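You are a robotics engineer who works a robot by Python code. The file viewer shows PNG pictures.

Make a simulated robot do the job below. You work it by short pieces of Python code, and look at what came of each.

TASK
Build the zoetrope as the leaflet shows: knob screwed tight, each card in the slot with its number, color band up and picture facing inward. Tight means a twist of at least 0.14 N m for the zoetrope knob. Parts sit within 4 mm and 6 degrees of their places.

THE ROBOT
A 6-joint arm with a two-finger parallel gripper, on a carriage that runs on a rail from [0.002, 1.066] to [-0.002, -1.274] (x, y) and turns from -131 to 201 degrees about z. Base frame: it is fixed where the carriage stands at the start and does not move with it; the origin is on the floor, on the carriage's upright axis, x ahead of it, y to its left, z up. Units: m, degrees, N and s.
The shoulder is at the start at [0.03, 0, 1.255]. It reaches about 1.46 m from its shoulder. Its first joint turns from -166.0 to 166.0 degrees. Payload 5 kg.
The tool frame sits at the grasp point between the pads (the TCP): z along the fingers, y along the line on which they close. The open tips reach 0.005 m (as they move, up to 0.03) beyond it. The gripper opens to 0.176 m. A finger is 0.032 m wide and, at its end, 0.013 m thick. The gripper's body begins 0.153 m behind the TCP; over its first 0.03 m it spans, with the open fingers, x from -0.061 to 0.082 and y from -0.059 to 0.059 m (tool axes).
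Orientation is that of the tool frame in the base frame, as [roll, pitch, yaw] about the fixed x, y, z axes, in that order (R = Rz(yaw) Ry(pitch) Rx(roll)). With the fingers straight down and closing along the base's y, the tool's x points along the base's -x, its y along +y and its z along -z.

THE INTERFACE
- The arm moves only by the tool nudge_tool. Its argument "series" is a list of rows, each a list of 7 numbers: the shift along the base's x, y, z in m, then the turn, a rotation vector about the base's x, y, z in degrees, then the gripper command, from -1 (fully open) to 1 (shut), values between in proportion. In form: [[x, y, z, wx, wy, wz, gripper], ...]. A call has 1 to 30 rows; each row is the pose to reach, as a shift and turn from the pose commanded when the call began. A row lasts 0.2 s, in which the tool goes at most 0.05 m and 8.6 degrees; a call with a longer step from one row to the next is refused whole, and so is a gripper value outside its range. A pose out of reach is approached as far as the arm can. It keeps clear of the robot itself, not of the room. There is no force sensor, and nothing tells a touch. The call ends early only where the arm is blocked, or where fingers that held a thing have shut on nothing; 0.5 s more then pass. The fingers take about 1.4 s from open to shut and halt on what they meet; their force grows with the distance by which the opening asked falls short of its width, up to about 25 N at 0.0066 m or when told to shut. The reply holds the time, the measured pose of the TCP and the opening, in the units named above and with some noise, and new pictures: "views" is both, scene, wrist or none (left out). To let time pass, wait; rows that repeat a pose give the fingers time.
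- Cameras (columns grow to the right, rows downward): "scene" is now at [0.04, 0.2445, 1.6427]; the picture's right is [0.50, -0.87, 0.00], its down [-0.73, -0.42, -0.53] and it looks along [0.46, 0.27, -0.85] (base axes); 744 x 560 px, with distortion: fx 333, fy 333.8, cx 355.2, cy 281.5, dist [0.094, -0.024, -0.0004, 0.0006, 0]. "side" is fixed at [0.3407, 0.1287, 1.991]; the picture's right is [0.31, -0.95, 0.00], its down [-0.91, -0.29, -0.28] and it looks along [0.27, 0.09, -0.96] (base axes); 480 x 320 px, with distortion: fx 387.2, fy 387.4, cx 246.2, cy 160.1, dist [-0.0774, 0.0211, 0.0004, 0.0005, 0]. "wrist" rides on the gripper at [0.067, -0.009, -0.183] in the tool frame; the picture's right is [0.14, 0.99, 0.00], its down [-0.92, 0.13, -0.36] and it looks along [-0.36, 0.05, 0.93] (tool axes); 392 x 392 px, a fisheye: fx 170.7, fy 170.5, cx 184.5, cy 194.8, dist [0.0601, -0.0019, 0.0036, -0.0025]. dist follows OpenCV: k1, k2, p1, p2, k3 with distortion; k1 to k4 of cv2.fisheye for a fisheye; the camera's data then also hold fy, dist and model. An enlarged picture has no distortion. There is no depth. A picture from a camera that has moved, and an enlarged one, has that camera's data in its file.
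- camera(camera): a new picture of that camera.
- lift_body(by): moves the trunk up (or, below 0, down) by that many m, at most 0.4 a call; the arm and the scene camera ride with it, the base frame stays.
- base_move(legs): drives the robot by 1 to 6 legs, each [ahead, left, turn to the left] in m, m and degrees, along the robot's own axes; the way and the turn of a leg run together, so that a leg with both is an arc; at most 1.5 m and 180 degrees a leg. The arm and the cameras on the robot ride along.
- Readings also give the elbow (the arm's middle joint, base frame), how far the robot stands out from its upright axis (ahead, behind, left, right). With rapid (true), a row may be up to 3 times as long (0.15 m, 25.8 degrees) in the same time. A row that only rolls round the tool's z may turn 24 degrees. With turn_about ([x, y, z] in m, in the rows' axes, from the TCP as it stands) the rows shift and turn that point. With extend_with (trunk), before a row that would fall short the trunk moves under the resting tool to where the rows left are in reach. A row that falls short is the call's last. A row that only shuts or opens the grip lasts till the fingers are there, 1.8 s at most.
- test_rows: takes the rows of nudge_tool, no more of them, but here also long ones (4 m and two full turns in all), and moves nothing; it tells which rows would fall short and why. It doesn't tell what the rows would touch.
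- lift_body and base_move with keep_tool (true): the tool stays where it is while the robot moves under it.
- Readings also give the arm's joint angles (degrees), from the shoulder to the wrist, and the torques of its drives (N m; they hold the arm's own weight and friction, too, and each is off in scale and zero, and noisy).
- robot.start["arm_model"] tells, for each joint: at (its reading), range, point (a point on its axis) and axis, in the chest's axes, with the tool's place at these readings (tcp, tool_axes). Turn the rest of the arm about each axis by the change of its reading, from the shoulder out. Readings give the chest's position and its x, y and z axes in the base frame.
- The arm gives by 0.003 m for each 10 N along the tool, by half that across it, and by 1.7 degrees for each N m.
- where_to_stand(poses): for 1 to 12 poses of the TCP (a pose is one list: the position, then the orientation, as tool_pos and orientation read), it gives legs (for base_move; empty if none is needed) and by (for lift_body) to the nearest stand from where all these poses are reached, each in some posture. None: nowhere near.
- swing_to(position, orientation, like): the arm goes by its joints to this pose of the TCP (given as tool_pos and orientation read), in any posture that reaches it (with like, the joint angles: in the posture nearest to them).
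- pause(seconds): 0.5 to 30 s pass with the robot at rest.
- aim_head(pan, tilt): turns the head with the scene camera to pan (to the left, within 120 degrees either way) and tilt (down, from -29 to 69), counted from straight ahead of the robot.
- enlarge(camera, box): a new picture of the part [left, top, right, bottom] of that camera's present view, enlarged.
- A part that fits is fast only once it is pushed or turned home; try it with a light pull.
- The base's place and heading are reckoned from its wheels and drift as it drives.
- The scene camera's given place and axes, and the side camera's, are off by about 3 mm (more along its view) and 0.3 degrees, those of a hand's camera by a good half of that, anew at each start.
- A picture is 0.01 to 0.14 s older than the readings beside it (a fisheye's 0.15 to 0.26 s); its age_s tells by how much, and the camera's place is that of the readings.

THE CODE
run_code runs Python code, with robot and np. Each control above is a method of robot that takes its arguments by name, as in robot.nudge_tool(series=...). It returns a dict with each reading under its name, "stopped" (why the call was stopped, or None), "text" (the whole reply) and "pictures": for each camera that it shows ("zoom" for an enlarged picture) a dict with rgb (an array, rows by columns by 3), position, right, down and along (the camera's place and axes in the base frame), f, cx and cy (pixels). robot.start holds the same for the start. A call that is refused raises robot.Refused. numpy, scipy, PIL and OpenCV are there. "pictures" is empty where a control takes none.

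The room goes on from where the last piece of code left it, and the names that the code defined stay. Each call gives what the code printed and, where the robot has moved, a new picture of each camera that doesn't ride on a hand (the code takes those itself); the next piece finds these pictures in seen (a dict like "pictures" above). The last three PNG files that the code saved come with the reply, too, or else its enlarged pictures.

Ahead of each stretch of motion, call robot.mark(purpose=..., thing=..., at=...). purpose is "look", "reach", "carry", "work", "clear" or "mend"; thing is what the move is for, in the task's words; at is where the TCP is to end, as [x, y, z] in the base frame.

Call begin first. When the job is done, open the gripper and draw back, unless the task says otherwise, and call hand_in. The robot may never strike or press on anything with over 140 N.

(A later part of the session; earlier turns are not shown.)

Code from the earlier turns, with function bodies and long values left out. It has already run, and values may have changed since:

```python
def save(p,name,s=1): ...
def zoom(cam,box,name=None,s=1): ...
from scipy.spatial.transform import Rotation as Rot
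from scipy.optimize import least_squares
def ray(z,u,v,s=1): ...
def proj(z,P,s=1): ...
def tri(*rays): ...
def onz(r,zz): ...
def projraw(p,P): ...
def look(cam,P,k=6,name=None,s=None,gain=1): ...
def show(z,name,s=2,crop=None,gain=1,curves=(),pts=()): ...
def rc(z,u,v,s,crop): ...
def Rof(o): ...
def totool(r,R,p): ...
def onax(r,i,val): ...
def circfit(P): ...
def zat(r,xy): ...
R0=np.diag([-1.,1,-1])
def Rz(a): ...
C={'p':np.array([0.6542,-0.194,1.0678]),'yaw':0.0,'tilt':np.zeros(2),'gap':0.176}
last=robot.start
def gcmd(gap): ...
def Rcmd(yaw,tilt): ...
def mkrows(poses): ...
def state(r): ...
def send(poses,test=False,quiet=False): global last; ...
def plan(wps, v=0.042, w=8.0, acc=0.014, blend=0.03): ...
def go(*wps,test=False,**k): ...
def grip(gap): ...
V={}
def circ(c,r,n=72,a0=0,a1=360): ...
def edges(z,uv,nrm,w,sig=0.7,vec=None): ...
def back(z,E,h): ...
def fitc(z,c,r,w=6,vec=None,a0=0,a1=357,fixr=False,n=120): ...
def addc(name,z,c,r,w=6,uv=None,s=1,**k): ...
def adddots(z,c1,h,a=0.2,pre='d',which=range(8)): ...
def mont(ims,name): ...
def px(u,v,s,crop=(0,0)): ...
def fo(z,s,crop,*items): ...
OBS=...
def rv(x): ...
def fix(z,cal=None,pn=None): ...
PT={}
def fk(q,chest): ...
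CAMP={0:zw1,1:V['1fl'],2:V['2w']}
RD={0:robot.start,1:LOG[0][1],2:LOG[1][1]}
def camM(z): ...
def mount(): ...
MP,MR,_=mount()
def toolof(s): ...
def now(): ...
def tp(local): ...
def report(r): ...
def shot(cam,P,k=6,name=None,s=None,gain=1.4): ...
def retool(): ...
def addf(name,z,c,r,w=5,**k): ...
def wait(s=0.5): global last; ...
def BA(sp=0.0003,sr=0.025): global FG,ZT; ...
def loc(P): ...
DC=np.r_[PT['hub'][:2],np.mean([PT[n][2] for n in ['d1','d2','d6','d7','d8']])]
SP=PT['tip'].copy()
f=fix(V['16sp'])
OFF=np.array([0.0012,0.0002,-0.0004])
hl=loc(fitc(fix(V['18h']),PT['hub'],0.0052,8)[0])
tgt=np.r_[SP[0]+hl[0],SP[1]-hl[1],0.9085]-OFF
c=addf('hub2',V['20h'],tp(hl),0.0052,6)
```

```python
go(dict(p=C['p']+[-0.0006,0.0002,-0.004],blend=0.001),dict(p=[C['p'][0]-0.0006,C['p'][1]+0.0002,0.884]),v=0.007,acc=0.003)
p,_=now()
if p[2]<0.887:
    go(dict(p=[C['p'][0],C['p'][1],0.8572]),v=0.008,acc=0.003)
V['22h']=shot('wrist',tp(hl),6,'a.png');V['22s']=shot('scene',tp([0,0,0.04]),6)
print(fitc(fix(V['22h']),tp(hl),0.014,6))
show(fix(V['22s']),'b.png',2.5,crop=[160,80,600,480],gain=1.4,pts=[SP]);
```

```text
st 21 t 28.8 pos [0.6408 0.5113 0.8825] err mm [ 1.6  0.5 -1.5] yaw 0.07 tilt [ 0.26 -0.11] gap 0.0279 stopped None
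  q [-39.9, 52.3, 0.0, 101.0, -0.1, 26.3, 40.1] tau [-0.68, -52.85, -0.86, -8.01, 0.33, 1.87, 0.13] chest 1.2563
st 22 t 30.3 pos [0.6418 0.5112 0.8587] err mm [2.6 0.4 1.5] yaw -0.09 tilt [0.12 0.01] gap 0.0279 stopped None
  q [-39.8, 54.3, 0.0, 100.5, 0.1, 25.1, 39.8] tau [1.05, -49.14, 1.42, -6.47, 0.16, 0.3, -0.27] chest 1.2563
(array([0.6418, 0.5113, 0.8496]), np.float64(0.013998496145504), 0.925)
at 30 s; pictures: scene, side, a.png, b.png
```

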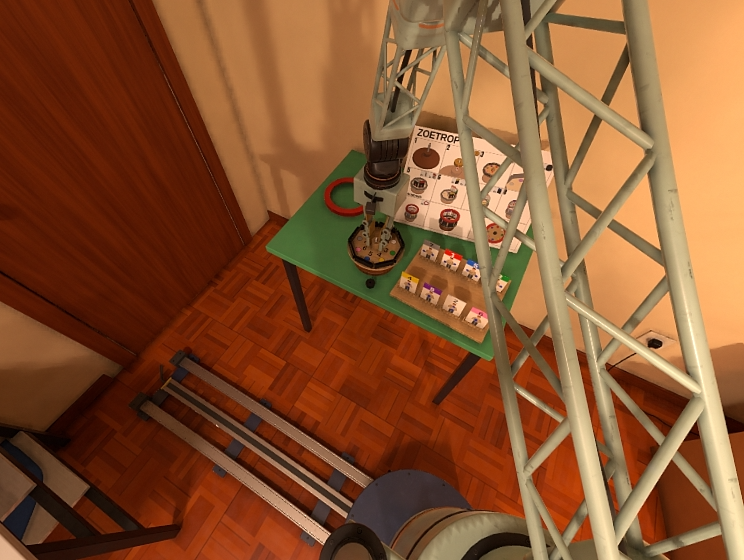

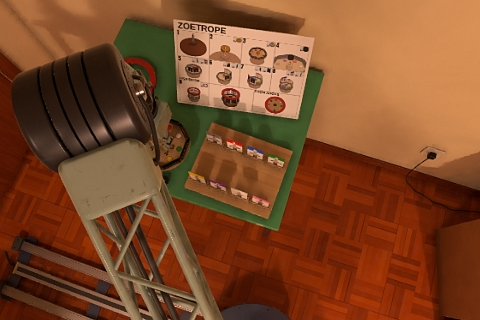

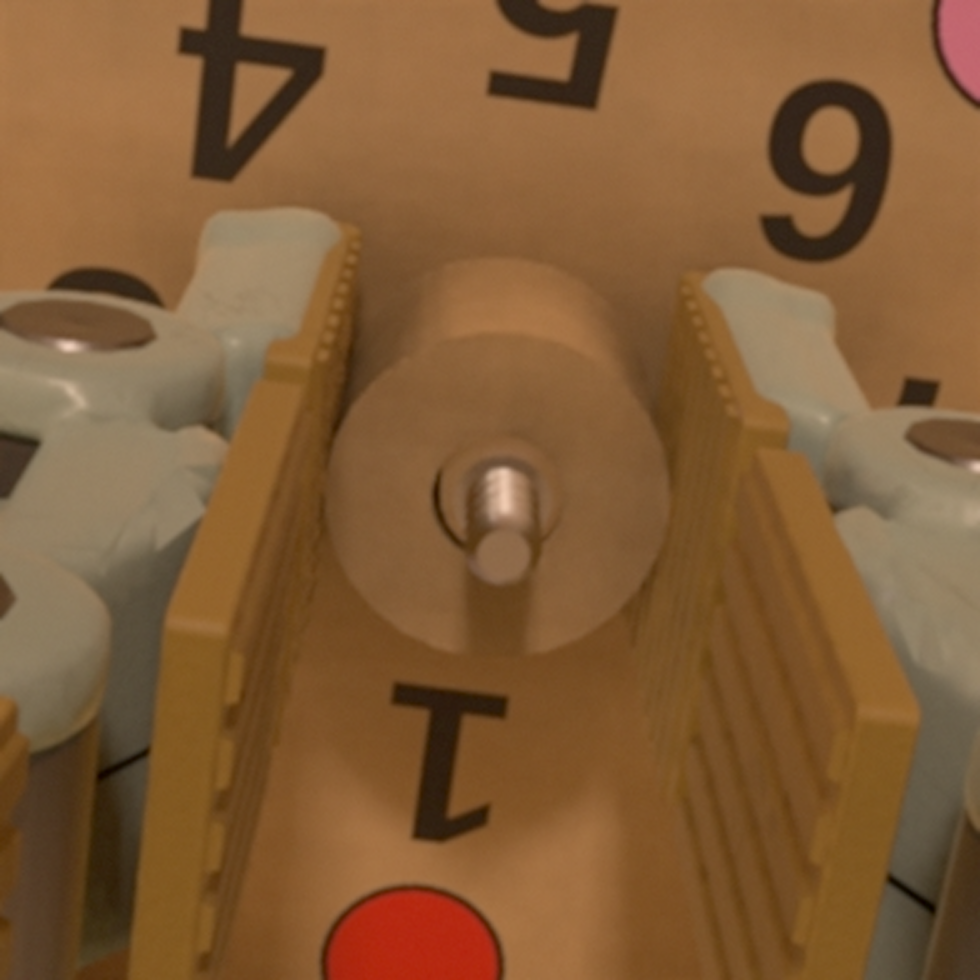

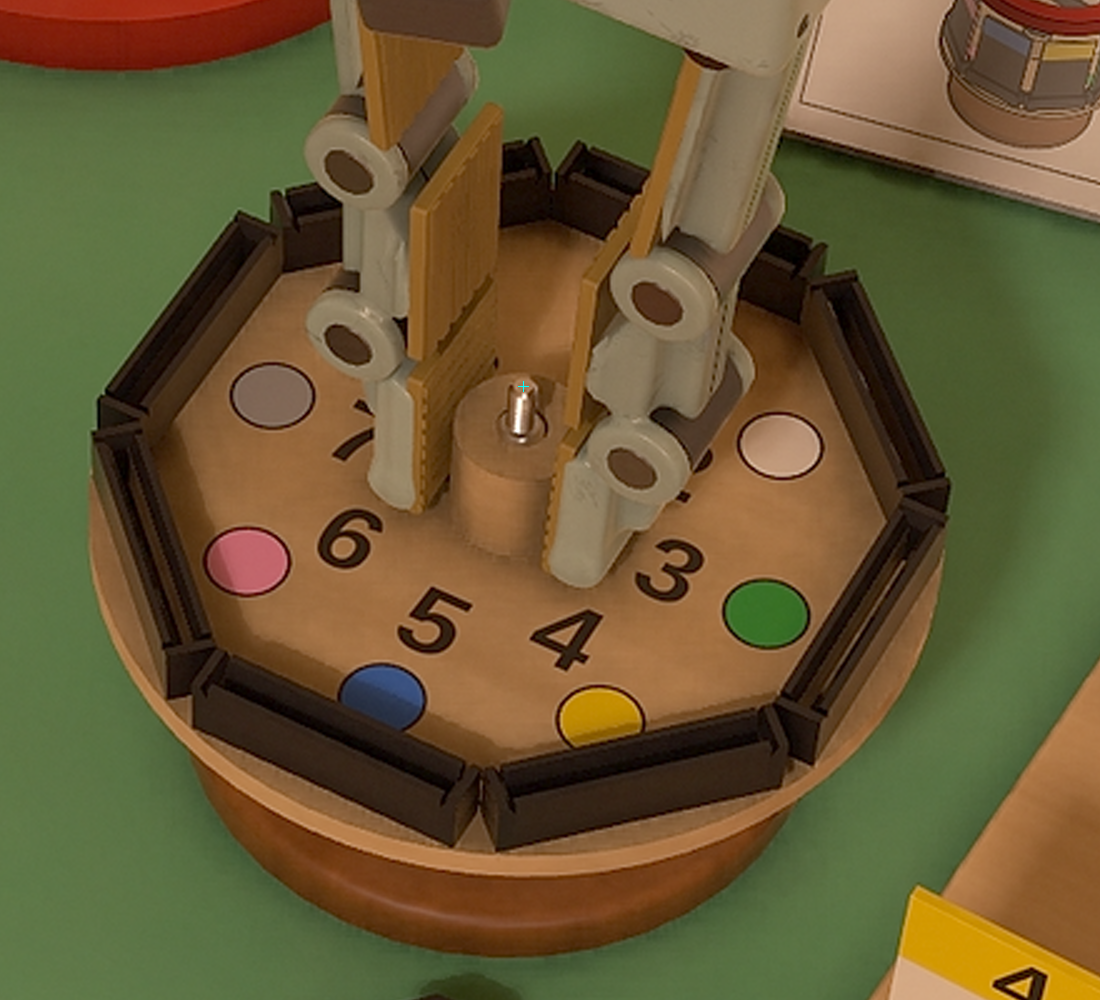

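```python
print(fitc(fix(V['16s5']),DC,0.0895,6,a0=160,a1=200,fixr=True),fitc(fix(V['22s']),[*SP[:2],0.8243],0.0895,3,a0=115,a1=290),fitc(fix(V['16w']),DC,0.0895,3,a0=110,a1=265))
print(np.linalg.norm((onz(ray(fix(V['16s5']),430,422,2.5),DC[2])-DC)[:2]))
f=fix(V['3k']);K=[onz(ray(f,u,v,2.5),PT['knob'][2]) for u,v in [(457,205),(563,219),(629,341),(618,498),(542,588),(442,575),(375,463),(379,306)]]
c=circfit(K);an=np.array([np.degrees(np.arctan2(k[1]-c[1],k[0]-c[0])) for k in K]);print(c,(an-22.5)%45)
V['22k']=shot('scene',PT['knob'],6);print(fitc(fix(V['22k']),PT['knob'],0.0032,3))
ky=float(np.mean((an-22.5)%45));d=Rz(-ky)@(SP-PT['knob']);print(ky,d)
```

```text
(array([0.6068, 0.7411, 0.765 ]), 0.0895, 0.9) (array([0.6413, 0.5102, 0.8243]), np.float64(0.08904980563295727), 0.8) (array([0.6064, 0.7409, 0.765 ]), np.float64(0.08929636558095148), 0.6833333333333333)
0.08928672387726908
[0.5409 0.474  0.015 ] [2.5787 2.8928 3.313  1.6083 2.8401 2.5182 2.7678 1.7147]
(array([0.5409, 0.4738, 0.7759]), np.float64(0.0032634713231170583), 1.0)
2.529200497511756 [0.1019 0.0324 0.0859]
at 30 s; pictures: 253_zoom.png
```

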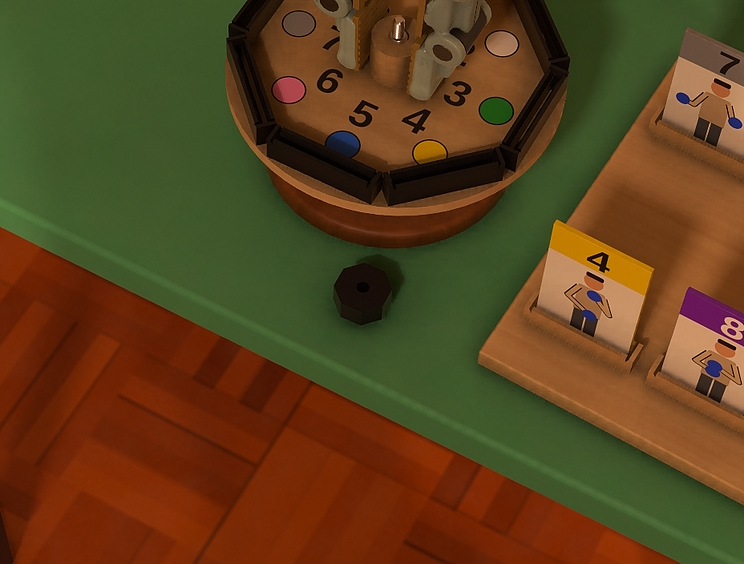

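```python
robot.mark(purpose='clear',thing='drum',at=[SP[0],SP[1],0.895])
grip(0.043)
KN=np.array([0.5409,0.4739,0.7759]);u=Rz(ky)@[1,0,0]
OFF=np.array([0.0015,0.0002,-0.0005])
kg=np.r_[(KN-0.0085*u)[:2],0.7935]
robot.mark(purpose='reach',thing='knob',at=list(kg))
go(dict(p=[C['p'][0]-0.003,C['p'][1],0.902],blend=0.025),dict(p=np.r_[(KN-0.02*u)[:2],0.902]-OFF,yaw=ky,blend=0.025),dict(p=np.r_[(KN-0.012*u)[:2],0.815]-OFF),v=0.03,acc=0.01)
V['24k']=shot('wrist',KN+[0,0,0.02],4,'a.png');V['24s']=shot('scene',[0.58,0.49,0.81],6,'b.png')
print(fitc(fix(V['24k']),KN,0.0032,7),fitc(fix(V['24s']),KN,0.0032,3))
```

```text
st 23 t 31.1 pos [0.6408 0.5097 0.8577] err mm [ 1.6 -1.1  0.5] yaw -0.07 tilt [-0.02  0.19] gap 0.0424 stopped None
  q [-39.7, 54.4, 0.0, 100.3, 0.1, 25.3, 39.7] tau [-0.53, -53.92, 1.43, -8.88, -0.14, 0.1, 0.07] chest 1.2563
st 24 t 33.8 pos [0.5288 0.474  0.8155] err mm [1.4 0.8 0. ] yaw 2.65 tilt [ 0.17 -0.02] gap 0.0424 stopped None
  q [-43.6, 53.9, 0.0, 114.9, -0.1, 11.1, 41.1] tau [1.32, -47.89, 1.5, -3.89, -0.15, 0.18, 0.05] chest 1.2563
(array([0.5408, 0.4736, 0.7759]), np.float64(0.002539753114462604), 0.5916666666666667) (array([0.5409, 0.4739, 0.7759]), np.float64(0.0032801726591751485), 1.0)
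at 34 s; pictures: scene, side, a.png, b.png
```

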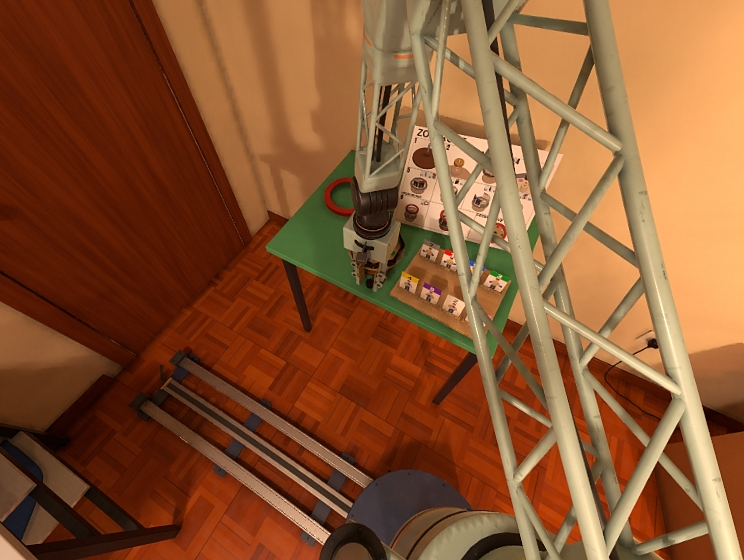

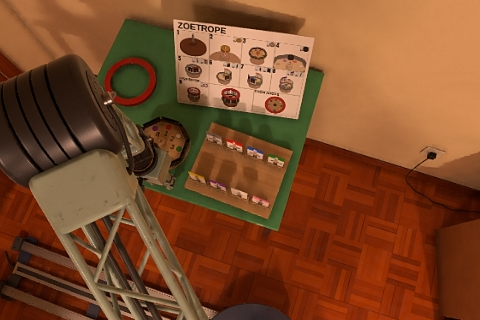

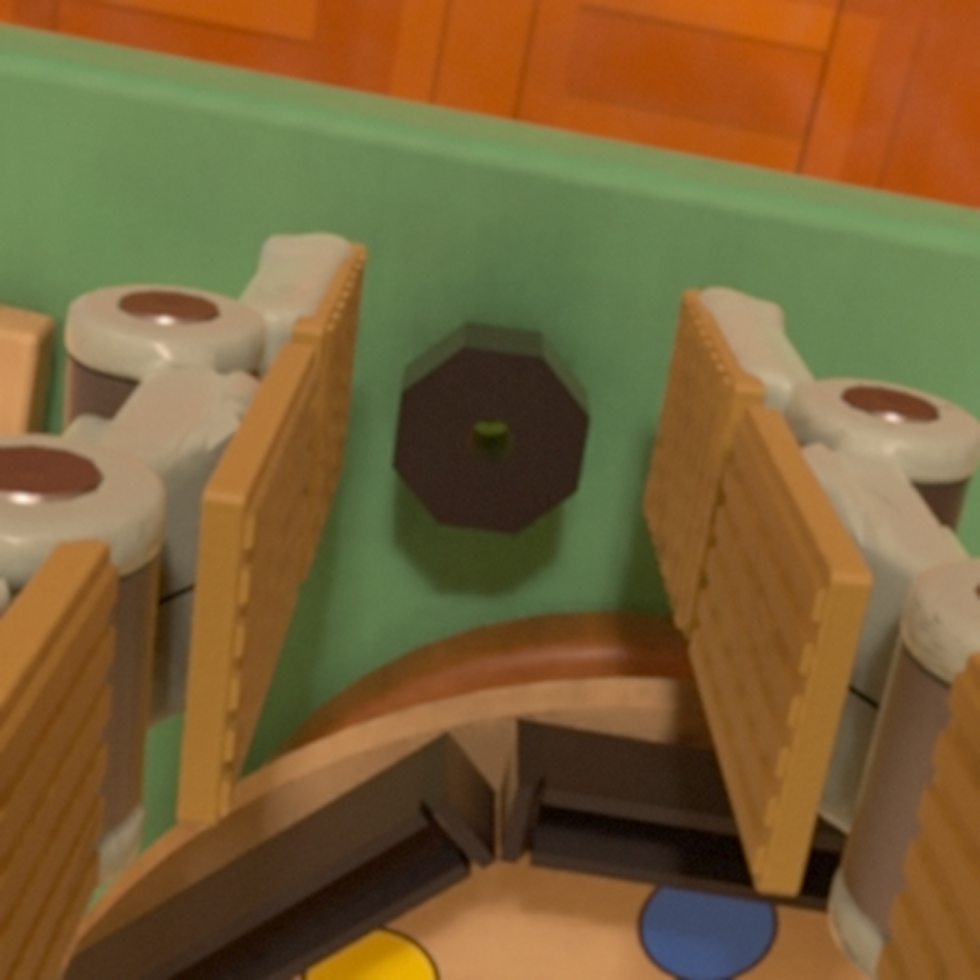

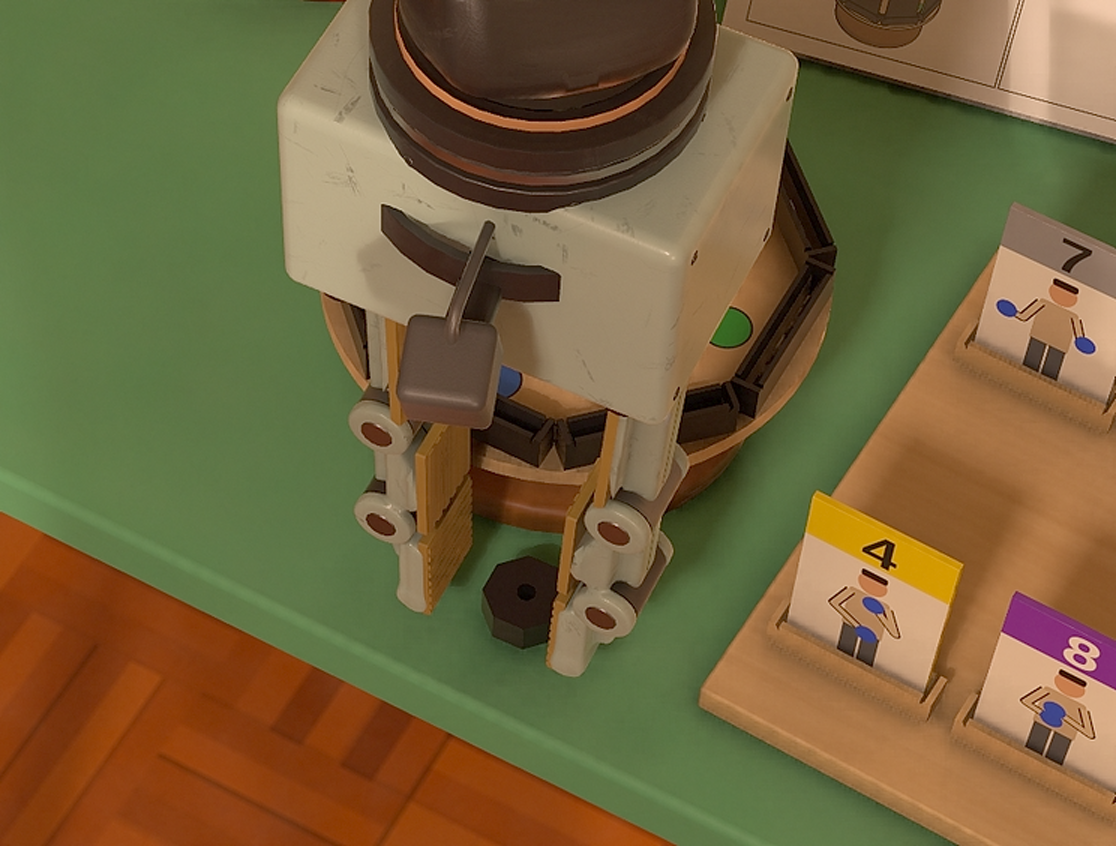

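```python
go(dict(p=kg-OFF-[0,0.0003,0]))
grip(0.018)
def octa(c,r,a,n=8):
    t=np.radians(a+22.5+45*np.arange(9));Vx=np.array(c)+r*np.c_[np.cos(t),np.sin(t),0*t];return Vx
def fito(z,c,a,r=0.015,w=6,sides=range(8)):
    c=np.array(c,float)
    for ww in (w,max(w/2,2.5),2):
        Vx=octa(c,r,a);Q=[];I=[]
        for i in sides:
            P=Vx[i]+(Vx[i+1]-Vx[i])*np.linspace(.15,.85,12)[:,None];uv=proj(z,P);tg=uv[-1]-uv[0];nr=np.tile(np.array([tg[1],-tg[0]])/np.linalg.norm(tg),(12,1))
            E,b,ok=edges(z,uv,nr,ww)
            if ok.any(): Q+=list(back(z,E[ok],c[2]));I+=[i]*int(ok.sum())
        Q=np.array(Q);I=np.array(I);sc=abs((c-z['position'])@z['along'])/z['f']
        def f(x):
            t=np.radians(x[3]+45*(I+1));return ((Q[:,0]-x[0])*np.cos(t)+(Q[:,1]-x[1])*np.sin(t)-x[2]*np.cos(np.pi/8))/sc
        s=least_squares(f,[c[0],c[1],r,a],loss='soft_l1',f_scale=.5,x_scale=[sc,sc,sc,1]);s=least_squares(f,s.x,loss='cauchy',f_scale=.4,x_scale=[sc,sc,sc,1])
        c[:2]=s.x[:2];r,a=s.x[2:]
    return c,r,a,float((abs(s.fun)<0.7).sum()/96)
V['26k']=shot('wrist',KN,6,'c.png',gain=2);o=fito(fix(V['26k']),KN,ky,w=7);kl=loc(o[0]);print(o,kl)
assert 0.024<last['finger_gap']<0.031
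Y0=195
tgt=np.r_[(SP-Rz(Y0)@R0@kl)[:2],SP[2]+0.004+0.018+kl[2]];print(tgt)
robot.mark(purpose='carry',thing='knob',at=list(tgt-[0,0,0.008]))
P=plan([dict(p=C['p']-0.010*u+[0,0,0.03],blend=0.02),dict(p=np.r_[(C['p']-0.010*u)[:2],0.925],blend=0.03),dict(p=tgt-OFF+[0,0,0.02],yaw=Y0,blend=0.02),dict(p=tgt-OFF)],w=8.4)
print(len(P))
```

```text
st 25 t 34.9 pos [0.5328 0.4735 0.7932] err mm [ 1.9  0.5 -0.8] yaw 2.66 tilt [ 0.11 -0.02] gap 0.0424 stopped None
  q [-43.3, 56.0, 0.0, 114.1, 0.0, 9.8, 40.7] tau [-0.09, -50.27, 0.55, -5.14, 0.12, 0.08, 0.04] chest 1.2563
st 26 t 35.6 pos [0.5329 0.4735 0.793 ] err mm [ 2.   0.5 -1. ] yaw 2.67 tilt [ 0.11 -0.03] gap 0.0278 stopped None
  q [-43.3, 56.0, 0.0, 114.1, -0.1, 9.8, 40.8] tau [-0.85, -48.57, 0.16, -3.71, 0.06, 0.26, 0.3] chest 1.2563
(array([0.5419, 0.474 , 0.7759]), np.float64(0.015042701762161307), np.float64(2.8174556641641706), 0.9895833333333334) [-0.009   0.0001  0.0171]
[0.6498 0.5131 0.9009]
29
at 36 s; pictures: scene, side, c.png
```

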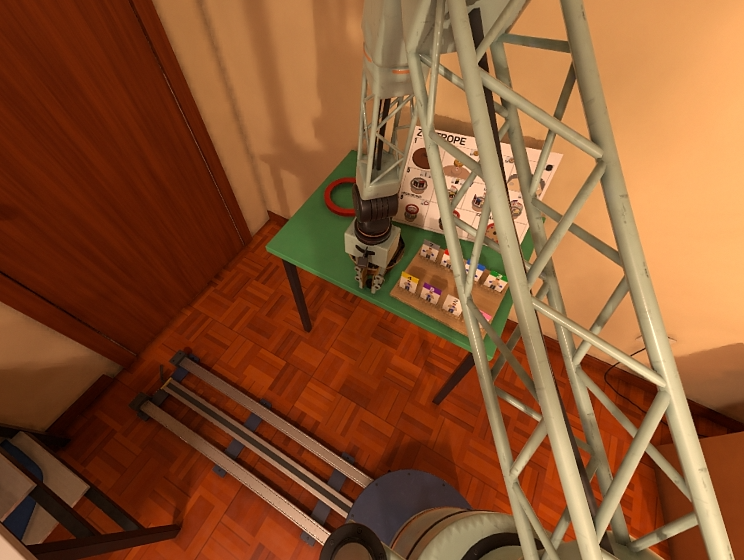

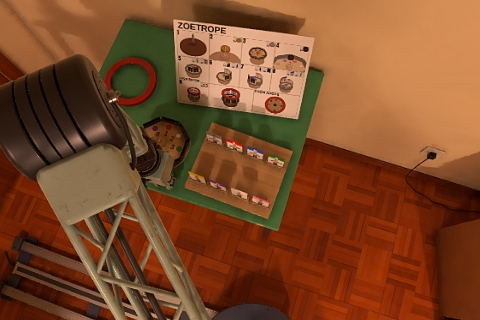

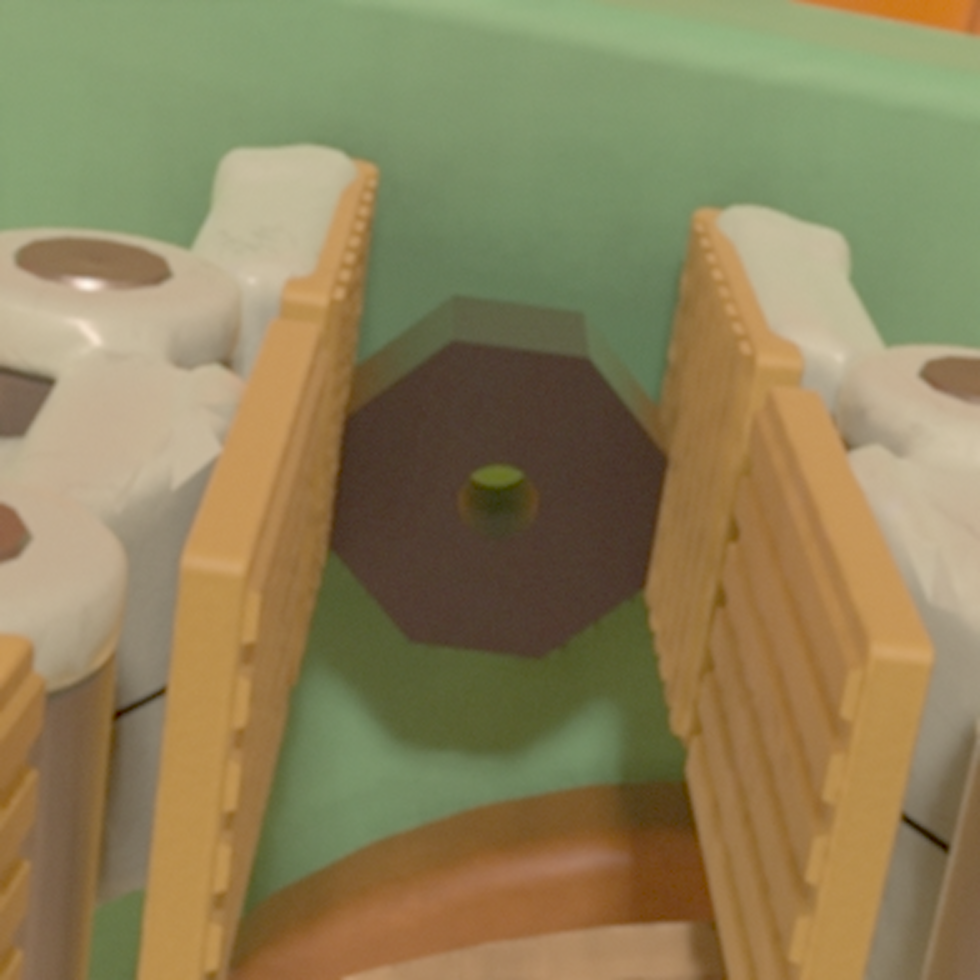

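```python
send(P,test=True)
send(P);wait()
V['28k']=shot('wrist',tp(kl),6,'a.png',gain=1.8);V['28s']=shot('scene',tp([0,0,0.04]),6)
f=fix(V['28k']);o=fito(f,tp(kl),Y0,w=5);print(o,loc(o[0]))
show(fix(V['28s']),'b.png',4,crop=[240,140,500,400],gain=1.6,pts=[SP]);
V['28d']=shot('wrist',[*SP[:2],0.825],2.4,'c.png')
```

```text
every row is in reach
st 27 t 41.9 pos [0.6492 0.5126 0.902 ] err mm [ 0.9 -0.3  0.5] yaw -164.98 tilt [ 0.11 -0.31] gap 0.0278 stopped None
  q [-39.7, 51.5, 0.0, 99.4, -0.1, 28.9, -155.1] tau [-0.95, -51.88, 0.88, -7.99, 0.03, 0.22, 0.31] chest 1.2563
st 28 t 42.4 pos [0.6491 0.5125 0.9021] err mm [ 0.7 -0.4  0.7] yaw -165.01 tilt [ 0.09 -0.34] gap 0.0278 stopped None
  q [-39.7, 51.4, 0.0, 99.5, -0.2, 28.9, -154.9] tau [1.74, -51.84, 2.02, -10.45, -0.19, 0.27, -0.01] chest 1.2563
(array([0.6405, 0.5102, 0.885 ]), np.float64(0.014983205374152481), np.float64(194.93438266672666), 0.96875) [-0.0089  0.0001  0.0171]
at 42 s; pictures: scene, side, a.png, b.png, c.png
```

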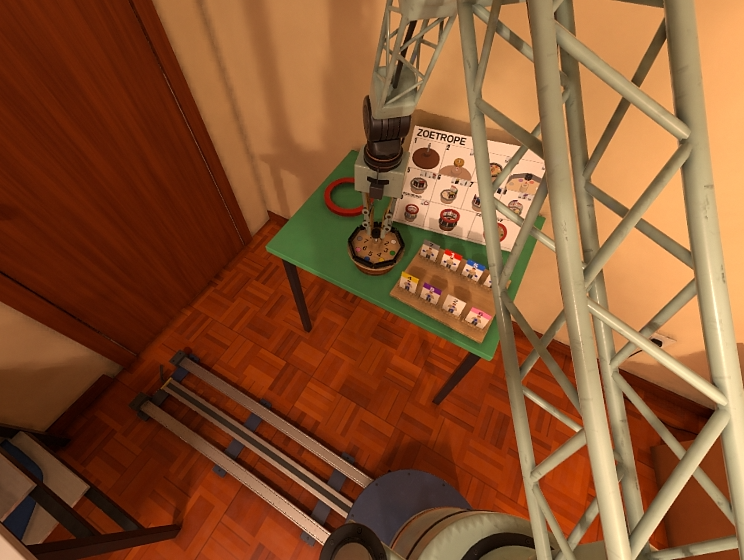

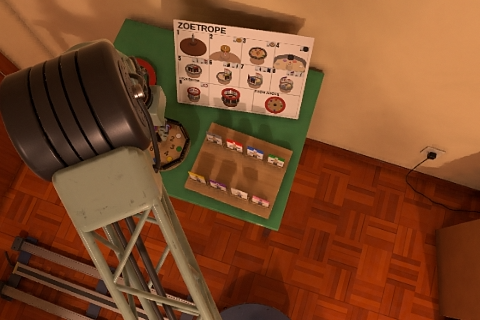

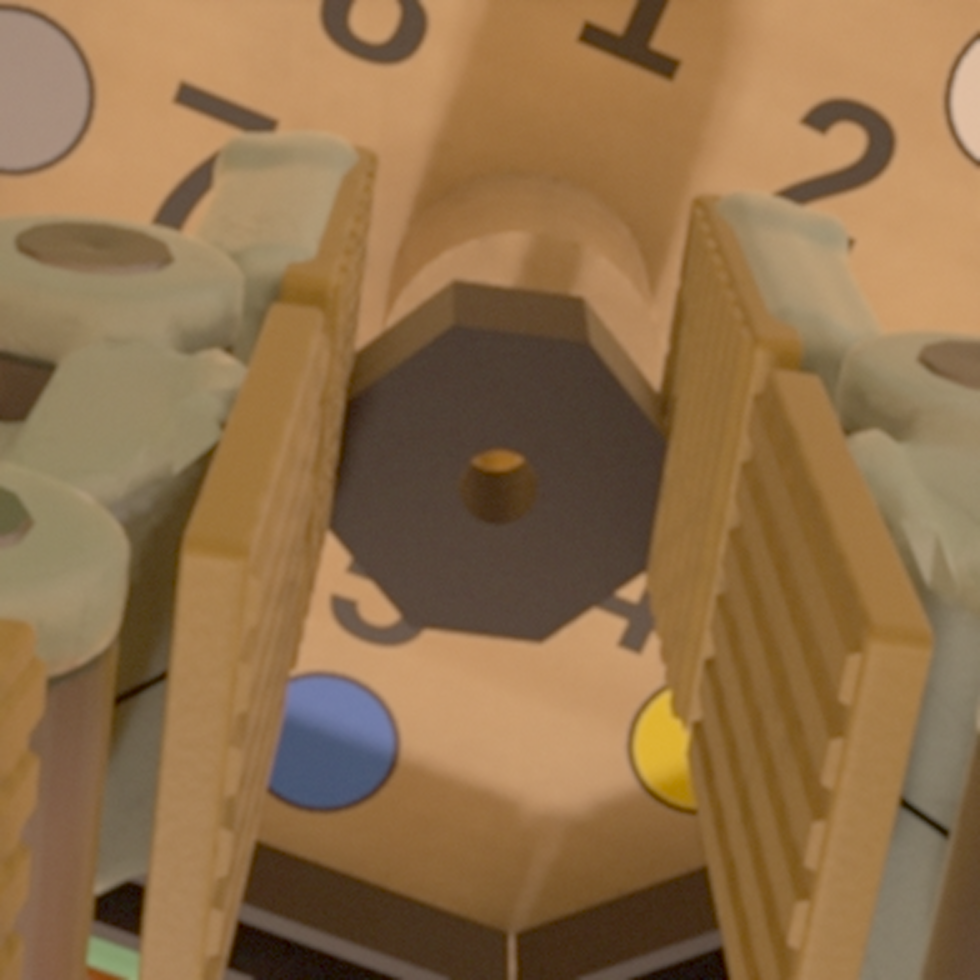

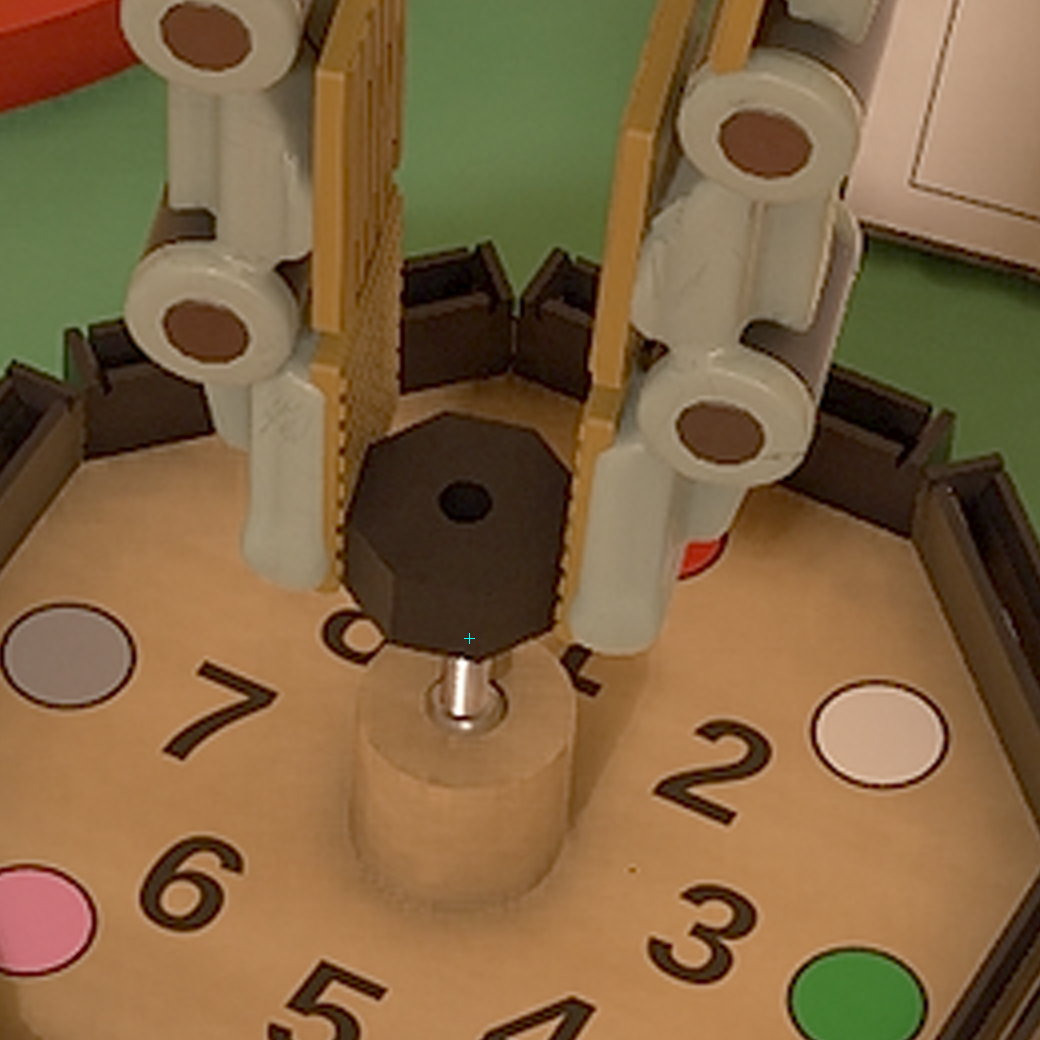

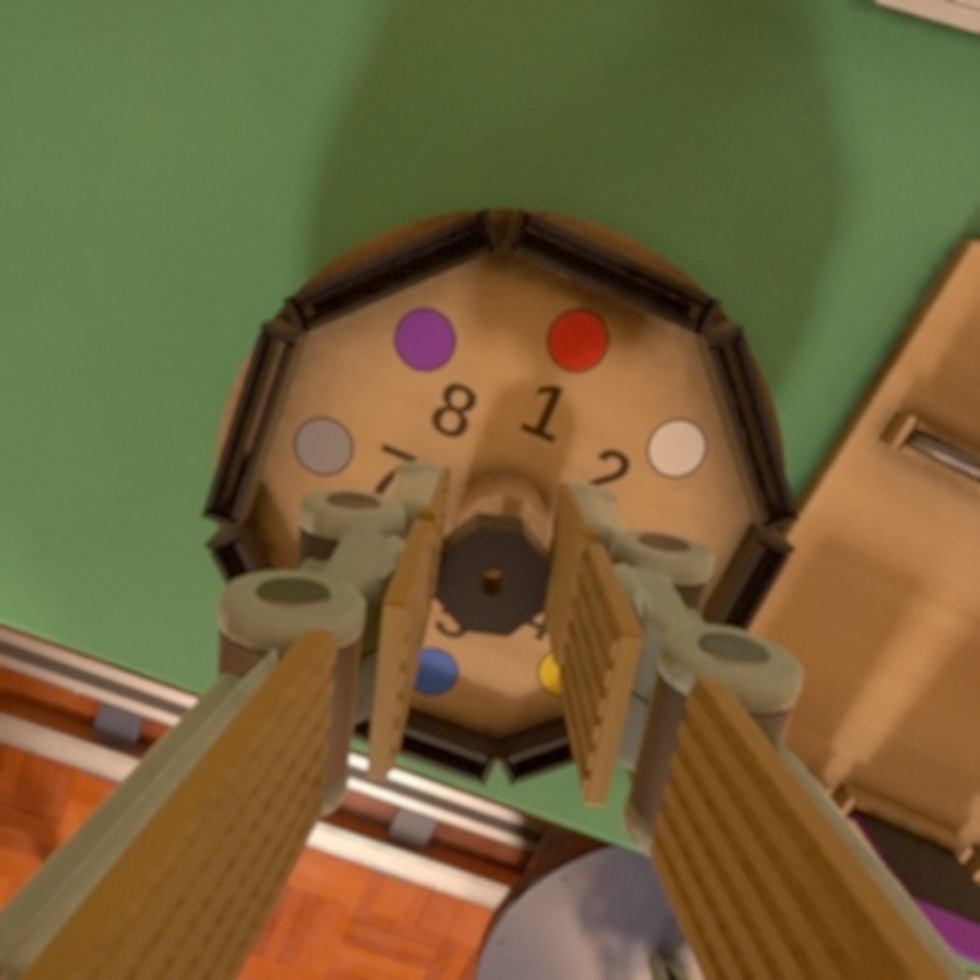

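```python
def dotpos(c,a,i): t=np.radians(a-45*(i-1));return np.array(c)+0.0578*np.array([np.cos(t),np.sin(t),0])
def drumfit(f,c,a,w=4,verbose=False,add=None):
    Q=[];I=[]
    for i in range(1,9):
        P=dotpos(c,a,i);uv=proj(f,P);H,Wd=f['rgb'].shape[:2]
        if not(0<uv[0]<Wd and 0<uv[1]<H): continue
        try: cc,r,q=fitc(f,P,0.0091,w,vec=(0.7,0.6,0.3),n=60)
        except Exception: continue
        if verbose: print(i,cc,round(r*1000,2),q)
        if q>0.6 and abs(r-0.0092)<0.0005:
            Q.append(cc);I.append(i)
            if add: OBS.append((add+str(i),f['raw'],proj(f,cc)))
    if len(I)<2: return None
    Q=np.array(Q)
    def fn(x): return np.ravel([(dotpos([x[0],x[1],0],x[2],i)-q)[:2]*1000 for i,q in zip(I,Q)])
    s=least_squares(fn,[c[0],c[1],a],x_scale=[.001,.001,1],loss='soft_l1',f_scale=0.3)
    return np.r_[s.x[:2],c[2]],round(s.x[2],2),I,round(float(np.sqrt((s.fun**2).mean())),2)
DZ=0.8243;DC=np.r_[SP[:2],DZ]
print(drumfit(fix(V['28d']),DC,0,3,True,'e'));print(drumfit(fix(V['28s']),DC,0,3,True,'e'))
OBS.append(('knob2',V['28k'],proj(fix(V['28k']),o[0])));addf('knob2',V['28s'],o[0],0.0032,3)
BA();print(PT['knob2']-PT['tip'])
```

```text
1 [0.6985 0.508  0.8243] 9.27 0.9
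2 [0.6814 0.467  0.8243] 9.98 0.9333333333333333
3 [0.6407 0.4525 0.8243] 8.12 0.2833333333333333
4 [0.5992 0.4684 0.8243] 8.69 0.5166666666666667
5 [0.5826 0.5079 0.8243] 9.03 0.7166666666666667
6 [0.6005 0.5534 0.8243] 9.03 0.3333333333333333
7 [0.6404 0.5659 0.8243] 9.47 1.0
8 [0.6814 0.5489 0.8243] 9.11 1.0
(array([0.6405, 0.508 , 0.8243]), np.float64(0.06), [1, 5, 7, 8], 0.09)
1 [0.6994 0.5108 0.8243] 9.76 0.3333333333333333
2 [0.682  0.4693 0.8243] 9.26 1.0
3 [0.6409 0.4523 0.8243] 9.13 1.0
4 [0.6001 0.4694 0.8243] 9.17 0.7666666666666667
5 [0.583  0.5103 0.8243] 9.09 0.7333333333333333
6 [0.6    0.5513 0.8243] 9.23 1.0
7 [0.641  0.5683 0.8243] 9.19 1.0
8 [0.6823 0.5518 0.8243] 8.8 0.26666666666666666
(array([0.6409, 0.5103, 0.8243]), np.float64(-0.03), [2, 3, 4, 5, 6, 7], 0.12)
knob2 scene 28 [0.6405 0.5095 0.885 ] 4.06 0.46
cost 62.13887197720012 213
scene [ 5.12 -1.45 -2.17] [ 0.087 -0.004  0.267]
side [ 1.78  0.52 -0.12] [ 0.121 -0.141 -0.042]
wrist [0.18 0.28 0.74] [ 0.101 -0.13  -0.03 ]
stop 0 [0.08 0.1  0.11] [ 0.019  0.002 -0.011]
stop 1 [-0.37 -0.53  0.34] [-0.197  0.032  0.098]
stop 2 [ 1.06  1.09 -1.48] [-0.006  0.068  0.045]
stop 3 [0.79 0.7  1.55] [ 0.02   0.054 -0.034]
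stop 4 [0.36 0.08 0.48] [ 0.007 -0.004 -0.017]
stop 6 [ 0.09  0.35 -0.6 ] [ 0.011 -0.034 -0.015]
stop 10 [-0.06 -0.66 -0.23] [-0.007 -0.003  0.011]
stop 16 [ 0.15 -0.38  0.01] [-0.014  0.012  0.012]
stop 20 [-1.11 -0.4   0.09] [-0.005  0.01   0.001]
stop 28 [-0.19  1.16  0.07] [ 0.005  0.002 -0.002]
d1 [0.6648 0.7409 0.7649] [0.32 0.28 1.75]
d2 [0.6477 0.6998 0.7649] [0.36 0.34 1.78]
d6 [0.5657 0.7819 0.7651] [0.31 0.31 1.73]
d7 [0.6067 0.7983 0.7649] [0.35 0.39 1.76]
d8 [0.6478 0.7819 0.765 ] [0.32 0.34 1.75]
e5 [0.5826 0.5098 0.8254] [0.36 0.31 1.85]
e7 [0.6403 0.5676 0.8257] [0.4  0.35 1.88]
hub [0.6068 0.741  0.79  ] [0.3  0.27 1.74]
hub2 [0.6413 0.51   0.8991] [0.46 0.23 1.81]
knob [0.541  0.4737 0.7759] [0.29 0.2  1.71]
leafc [0.8203 0.5261 0.7696] [0.6  0.25 1.97]
leafd [0.8808 0.1297 0.7756] [1.52 0.44 2.49]
tip [0.6414 0.5106 0.8618] [0.26 0.17 1.72]
washer [0.7541 0.5122 0.7664] [0.33 0.24 1.78]
washer2 [0.784  0.5814 0.7672] [0.43 0.25 1.88]
washer3 [0.6406 0.5104 0.8746] [0.37 0.22 1.78]
[0.0156 0.017  0.018  0.0436 0.0171 0.0192 0.0936] {0: array([0.0041, 0.1764]), 1: array([0.0252, 0.1018]), 2: array([0.0287, 0.0622]), 4: array([0.029 , 0.0583]), 6: array([0.0291, 0.0582]), 10: array([0.0292, 0.0391])}
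big tip wrist 1 [0.4398 2.1222]
big knob wrist 6 [1.1773 3.1668]
big j1 side 0 [-2.129   0.0562]
Traceback (most recent call last):
  File "code36", line 22, in <module>
    BA();print(PT['knob2']-PT['tip'])
               ~~^^^^^^^^^
KeyError: 'knob2'
at 42 s; pictures: none, as the robot has not moved
```

```python
m=mount();print(MP,m[0],m[2],Rot.from_matrix(MR.T@m[1]).as_rotvec(degrees=True))
for s,z in CAMP.items():
    r=RD[s];R=Rof(r['orientation']);pf,Rf=fk(r['joint angles'],r['chest position'])
    print(s,np.round(R.T@(z['position']-r['tool_pos'])*1000,1),np.round(Rf.T@(z['position']-pf)*1000,1))
addf('knob2',V['28s'],onz(ray(fix(V['28s']),*px(465,502,4,(240,140))),0.885),0.0032,2)
```

```text
[ 0.068  -0.0106 -0.1837] [ 0.0673 -0.0099 -0.1835] [0.0012 0.0008 0.0007] [ 0.03    0.0684 -0.0558]
0 [  66.8  -11.  -183.4] [  68.1  -10.5 -181.8]
1 [  68.2   -9.6 -183.7] [  67.6  -10.2 -183.1]
2 [  69.   -11.3 -184.2] [  67.7  -10.6 -183.7]
3 [  68.4   -9.6 -182.9] [  68.6  -10.2 -181.9]
4 [  68.4   -9.7 -182.9] [  68.6  -10.3 -181.3]
5 [  66.5   -8.9 -183.2] [  66.7   -9.8 -184.2]
6 [  66.4   -8.8 -183.2] [  66.9  -10.1 -182.9]
7 [  69.1   -8.9 -184.7] [  68.2   -8.8 -183.6]
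8 [  69.1   -8.9 -184.6] [  68.    -9.  -183.7]
9 [  67.    -9.9 -183.2] [  66.8   -9.9 -183.3]
10 [  67.2  -10.  -183.1] [  66.6   -9.8 -182.7]
11 [  69.   -10.7 -185.1] [  67.5  -10.5 -184.4]
12 [  66.2  -10.7 -183.5] [  67.1   -9.2 -182.5]
13 [  66.3  -10.9 -183.5] [  67.3   -9.6 -182.4]
14 [  68.3  -11.4 -182.9] [  68.2  -10.1 -182.8]
15 [  68.6  -10.  -183.8] [  67.8   -9.9 -182.9]
16 [  68.    -9.6 -184. ] [  67.9  -10.3 -183.1]
17 [  67.5  -11.1 -183.3] [  67.4  -11.5 -183. ]
18 [  67.2   -9.6 -183.1] [  66.9  -10.6 -181.7]
19 [  66.8   -9.6 -182.4] [  67.2   -9.7 -181.3]
20 [  66.9   -9.6 -182.3] [  66.5   -9.4 -182. ]
21 [  66.5  -10.9 -183.2] [  67.2   -9.7 -181.6]
22 [  65.6   -8.8 -184. ] [  67.    -8.7 -183.1]
23 [  68.3   -9.3 -185.5] [  69.2   -9.5 -182.9]
24 [  67.4   -9.2 -183.2] [  67.   -11.  -182.4]
25 [  65.8  -10.  -183.9] [  66.9  -10.2 -183.4]
26 [  65.8  -10.  -183.8] [  66.9  -10.2 -183.3]
27 [  65.3   -9.5 -183. ] [  66.1   -9.3 -182.6]
28 [  65.2   -9.2 -183. ] [  66.4   -9.9 -181.8]
knob2 scene 28 [0.6427 0.5131 0.885 ] 3.33 1.0
at 42 s; pictures: none, as the robot has not moved
```

```python
MP,MR,_=mount();retool();LOOSE={1:2.5,2:2,3:2.5};BA(0.0006,0.05);SP=PT['tip'].copy();print(PT['knob2']-SP)
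print(fitc(fix(V['28s']),[*SP[:2],0.8495],0.014,3))
```

```text
cost 40.020284973774245 214
scene [ 5.24 -1.21 -2.57] [0.075 0.009 0.289]
side [ 2.03  0.84 -0.41] [ 0.108 -0.129 -0.023]
wrist [-0.67 -0.3   0.45] [ 0.098 -0.13  -0.008]
stop 0 [0.09 0.31 0.03] [ 0.025  0.015 -0.012]
stop 1 [-0.39 -0.25  0.32] [-0.206  0.022  0.098]
stop 2 [ 1.2   1.33 -1.45] [-0.024  0.073  0.051]
stop 3 [0.94 0.92 1.63] [ 0.009  0.049 -0.037]
stop 4 [0.51 0.28 0.58] [ 0.007 -0.012 -0.032]
stop 6 [ 0.18  0.48 -0.59] [ 0.043 -0.086 -0.028]
stop 10 [ 0.07 -0.43 -0.28] [-0.006 -0.009  0.021]
stop 16 [ 0.4  -0.18 -0.02] [-0.03   0.037  0.02 ]
stop 20 [-1.01 -0.19  0.14] [-0.006  0.014  0.001]
stop 28 [-0.32  0.37  0.06] [ 0.001  0.002 -0.   ]
d1 [0.6645 0.7402 0.7651] [0.41 0.39 1.8 ]
d2 [0.6474 0.6991 0.765 ] [0.43 0.42 1.82]
d6 [0.5654 0.7812 0.7652] [0.41 0.42 1.78]
d7 [0.6064 0.7976 0.765 ] [0.44 0.48 1.81]
d8 [0.6475 0.7812 0.7651] [0.41 0.45 1.8 ]
e5 [0.5826 0.5094 0.8249] [0.5  0.37 1.93]
e7 [0.6404 0.5673 0.8251] [0.56 0.43 1.98]
hub [0.6065 0.7402 0.7901] [0.39 0.38 1.78]
hub2 [0.6408 0.5092 0.8994] [0.63 0.33 1.9 ]
knob [0.5407 0.4731 0.7761] [0.37 0.27 1.74]
knob2 [0.641  0.5118 0.8868] [0.47 0.33 1.85]
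leafc [0.82   0.5254 0.7696] [0.65 0.33 2.01]
leafd [0.8804 0.129  0.7755] [1.53 0.55 2.53]
tip [0.641  0.51   0.8619] [0.33 0.25 1.74]
washer [0.7537 0.5115 0.7665] [0.41 0.31 1.83]
washer2 [0.7836 0.5806 0.7674] [0.52 0.34 1.93]
washer3 [0.6401 0.5097 0.8748] [0.43 0.29 1.81]
[0.0155 0.0169 0.018  0.0435 0.017  0.0192 0.0935] {0: array([0.0041, 0.1763]), 1: array([0.0252, 0.1017]), 2: array([0.0288, 0.0622]), 4: array([0.0291, 0.0583]), 6: array([0.029 , 0.0582]), 10: array([0.0291, 0.0391])}
big tip wrist 1 [0.444  2.2254]
big knob wrist 6 [0.5714 1.9466]
[-0.      0.0019  0.0249]
(array([0.6408, 0.5095, 0.8495]), np.float64(0.014029538102218811), 0.7083333333333334)
at 42 s; pictures: none, as the robot has not moved
```

```python
def knobmeas(tag=None,zl=None):
    w=shot('wrist',tp(kl),6);s=shot('scene',[*SP[:2],0.865],6);d=shot('wrist',[*SP[:2],0.825],2.4)
    fw,fs=fix(w),fix(s)
    o=fito(fw,tp(kl),C['yaw'],w=5);dr=drumfit(fix(d),DC,DA,3);ds=drumfit(fs,DC,DA,3)
    print('knob wrist',o,'local',loc(o[0]),'\n drum wrist',dr,'\n drum scene',ds)
    best=None
    for dz in (0,0.002,-0.002):
        h=fitc(fs,o[0]+[0,0,dz],0.0033,2.5,vec=(1,1,1))
        if h[2]>0.8 and abs(h[1]-0.0033)<0.0004: best=h;break
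    if best is not None:
        sh=(ds[0]-dr[0]) if dr and ds else np.zeros(3)
        r1=ray(fw,*proj(fw,o[0]));P=tri((r1[0]+sh,r1[1]),ray(fs,*proj(fs,best[0])));print(' knob tri',P,'rel',np.round((P[0]-SP)*1000,1),'z on axis',round(zat(ray(fs,*proj(fs,best[0])),SP[:2]),4))
    mont([show(fw,None,2,gain=1.8),show(fs,None,3,crop=[240,140,500,400],gain=1.6)],'a.png');return w,s,d
DA=0.0;DC=np.r_[SP[:2],0.8246]
go(dict(p=C['p']+[-0.0001,-0.0019,-0.003],blend=0.001),dict(p=C['p']+[-0.0001,-0.0019,-0.010]),v=0.004,acc=0.002)
wait();_=knobmeas()
```

```text
st 29 t 43.5 pos [0.649  0.5096 0.8908] err mm [ 0.8 -1.4 -0.6] yaw -165.23 tilt [ 0.19 -0.16] gap 0.0278 stopped None
  q [-39.5, 52.2, 0.0, 99.7, 0.3, 27.9, -155.5] tau [2.55, -50.73, 2.82, -7.79, -1.01, 0.66, 0.12] chest 1.2562
st 30 t 44.0 pos [0.6491 0.5096 0.8907] err mm [ 0.9 -1.4 -0.7] yaw -165.24 tilt [ 0.21 -0.19] gap 0.0278 stopped None
  q [-39.5, 52.2, 0.0, 99.8, 0.3, 27.8, -155.5] tau [3.83, -51.0, 1.66, -8.07, -0.74, 0.54, 0.04] chest 1.2563
knob wrist (array([0.6404, 0.5072, 0.8735]), np.float64(0.01499900498133622), np.float64(194.61684259625625), 0.96875) local [-0.009   0.0001  0.0171] 
 drum wrist (array([0.6407, 0.5081, 0.8246]), np.float64(-0.05), [1, 5, 7, 8], 0.03) 
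 drum scene (array([0.6407, 0.5095, 0.8246]), np.float64(-0.05), [2, 3, 4, 5, 6, 7], 0.11)
 knob tri (array([0.6409, 0.5088, 0.875 ]), [np.float64(0.04), np.float64(0.04)]) rel [-0.1 -1.1 13.1] z on axis 0.8744
at 44 s; pictures: scene, side, a.png
```

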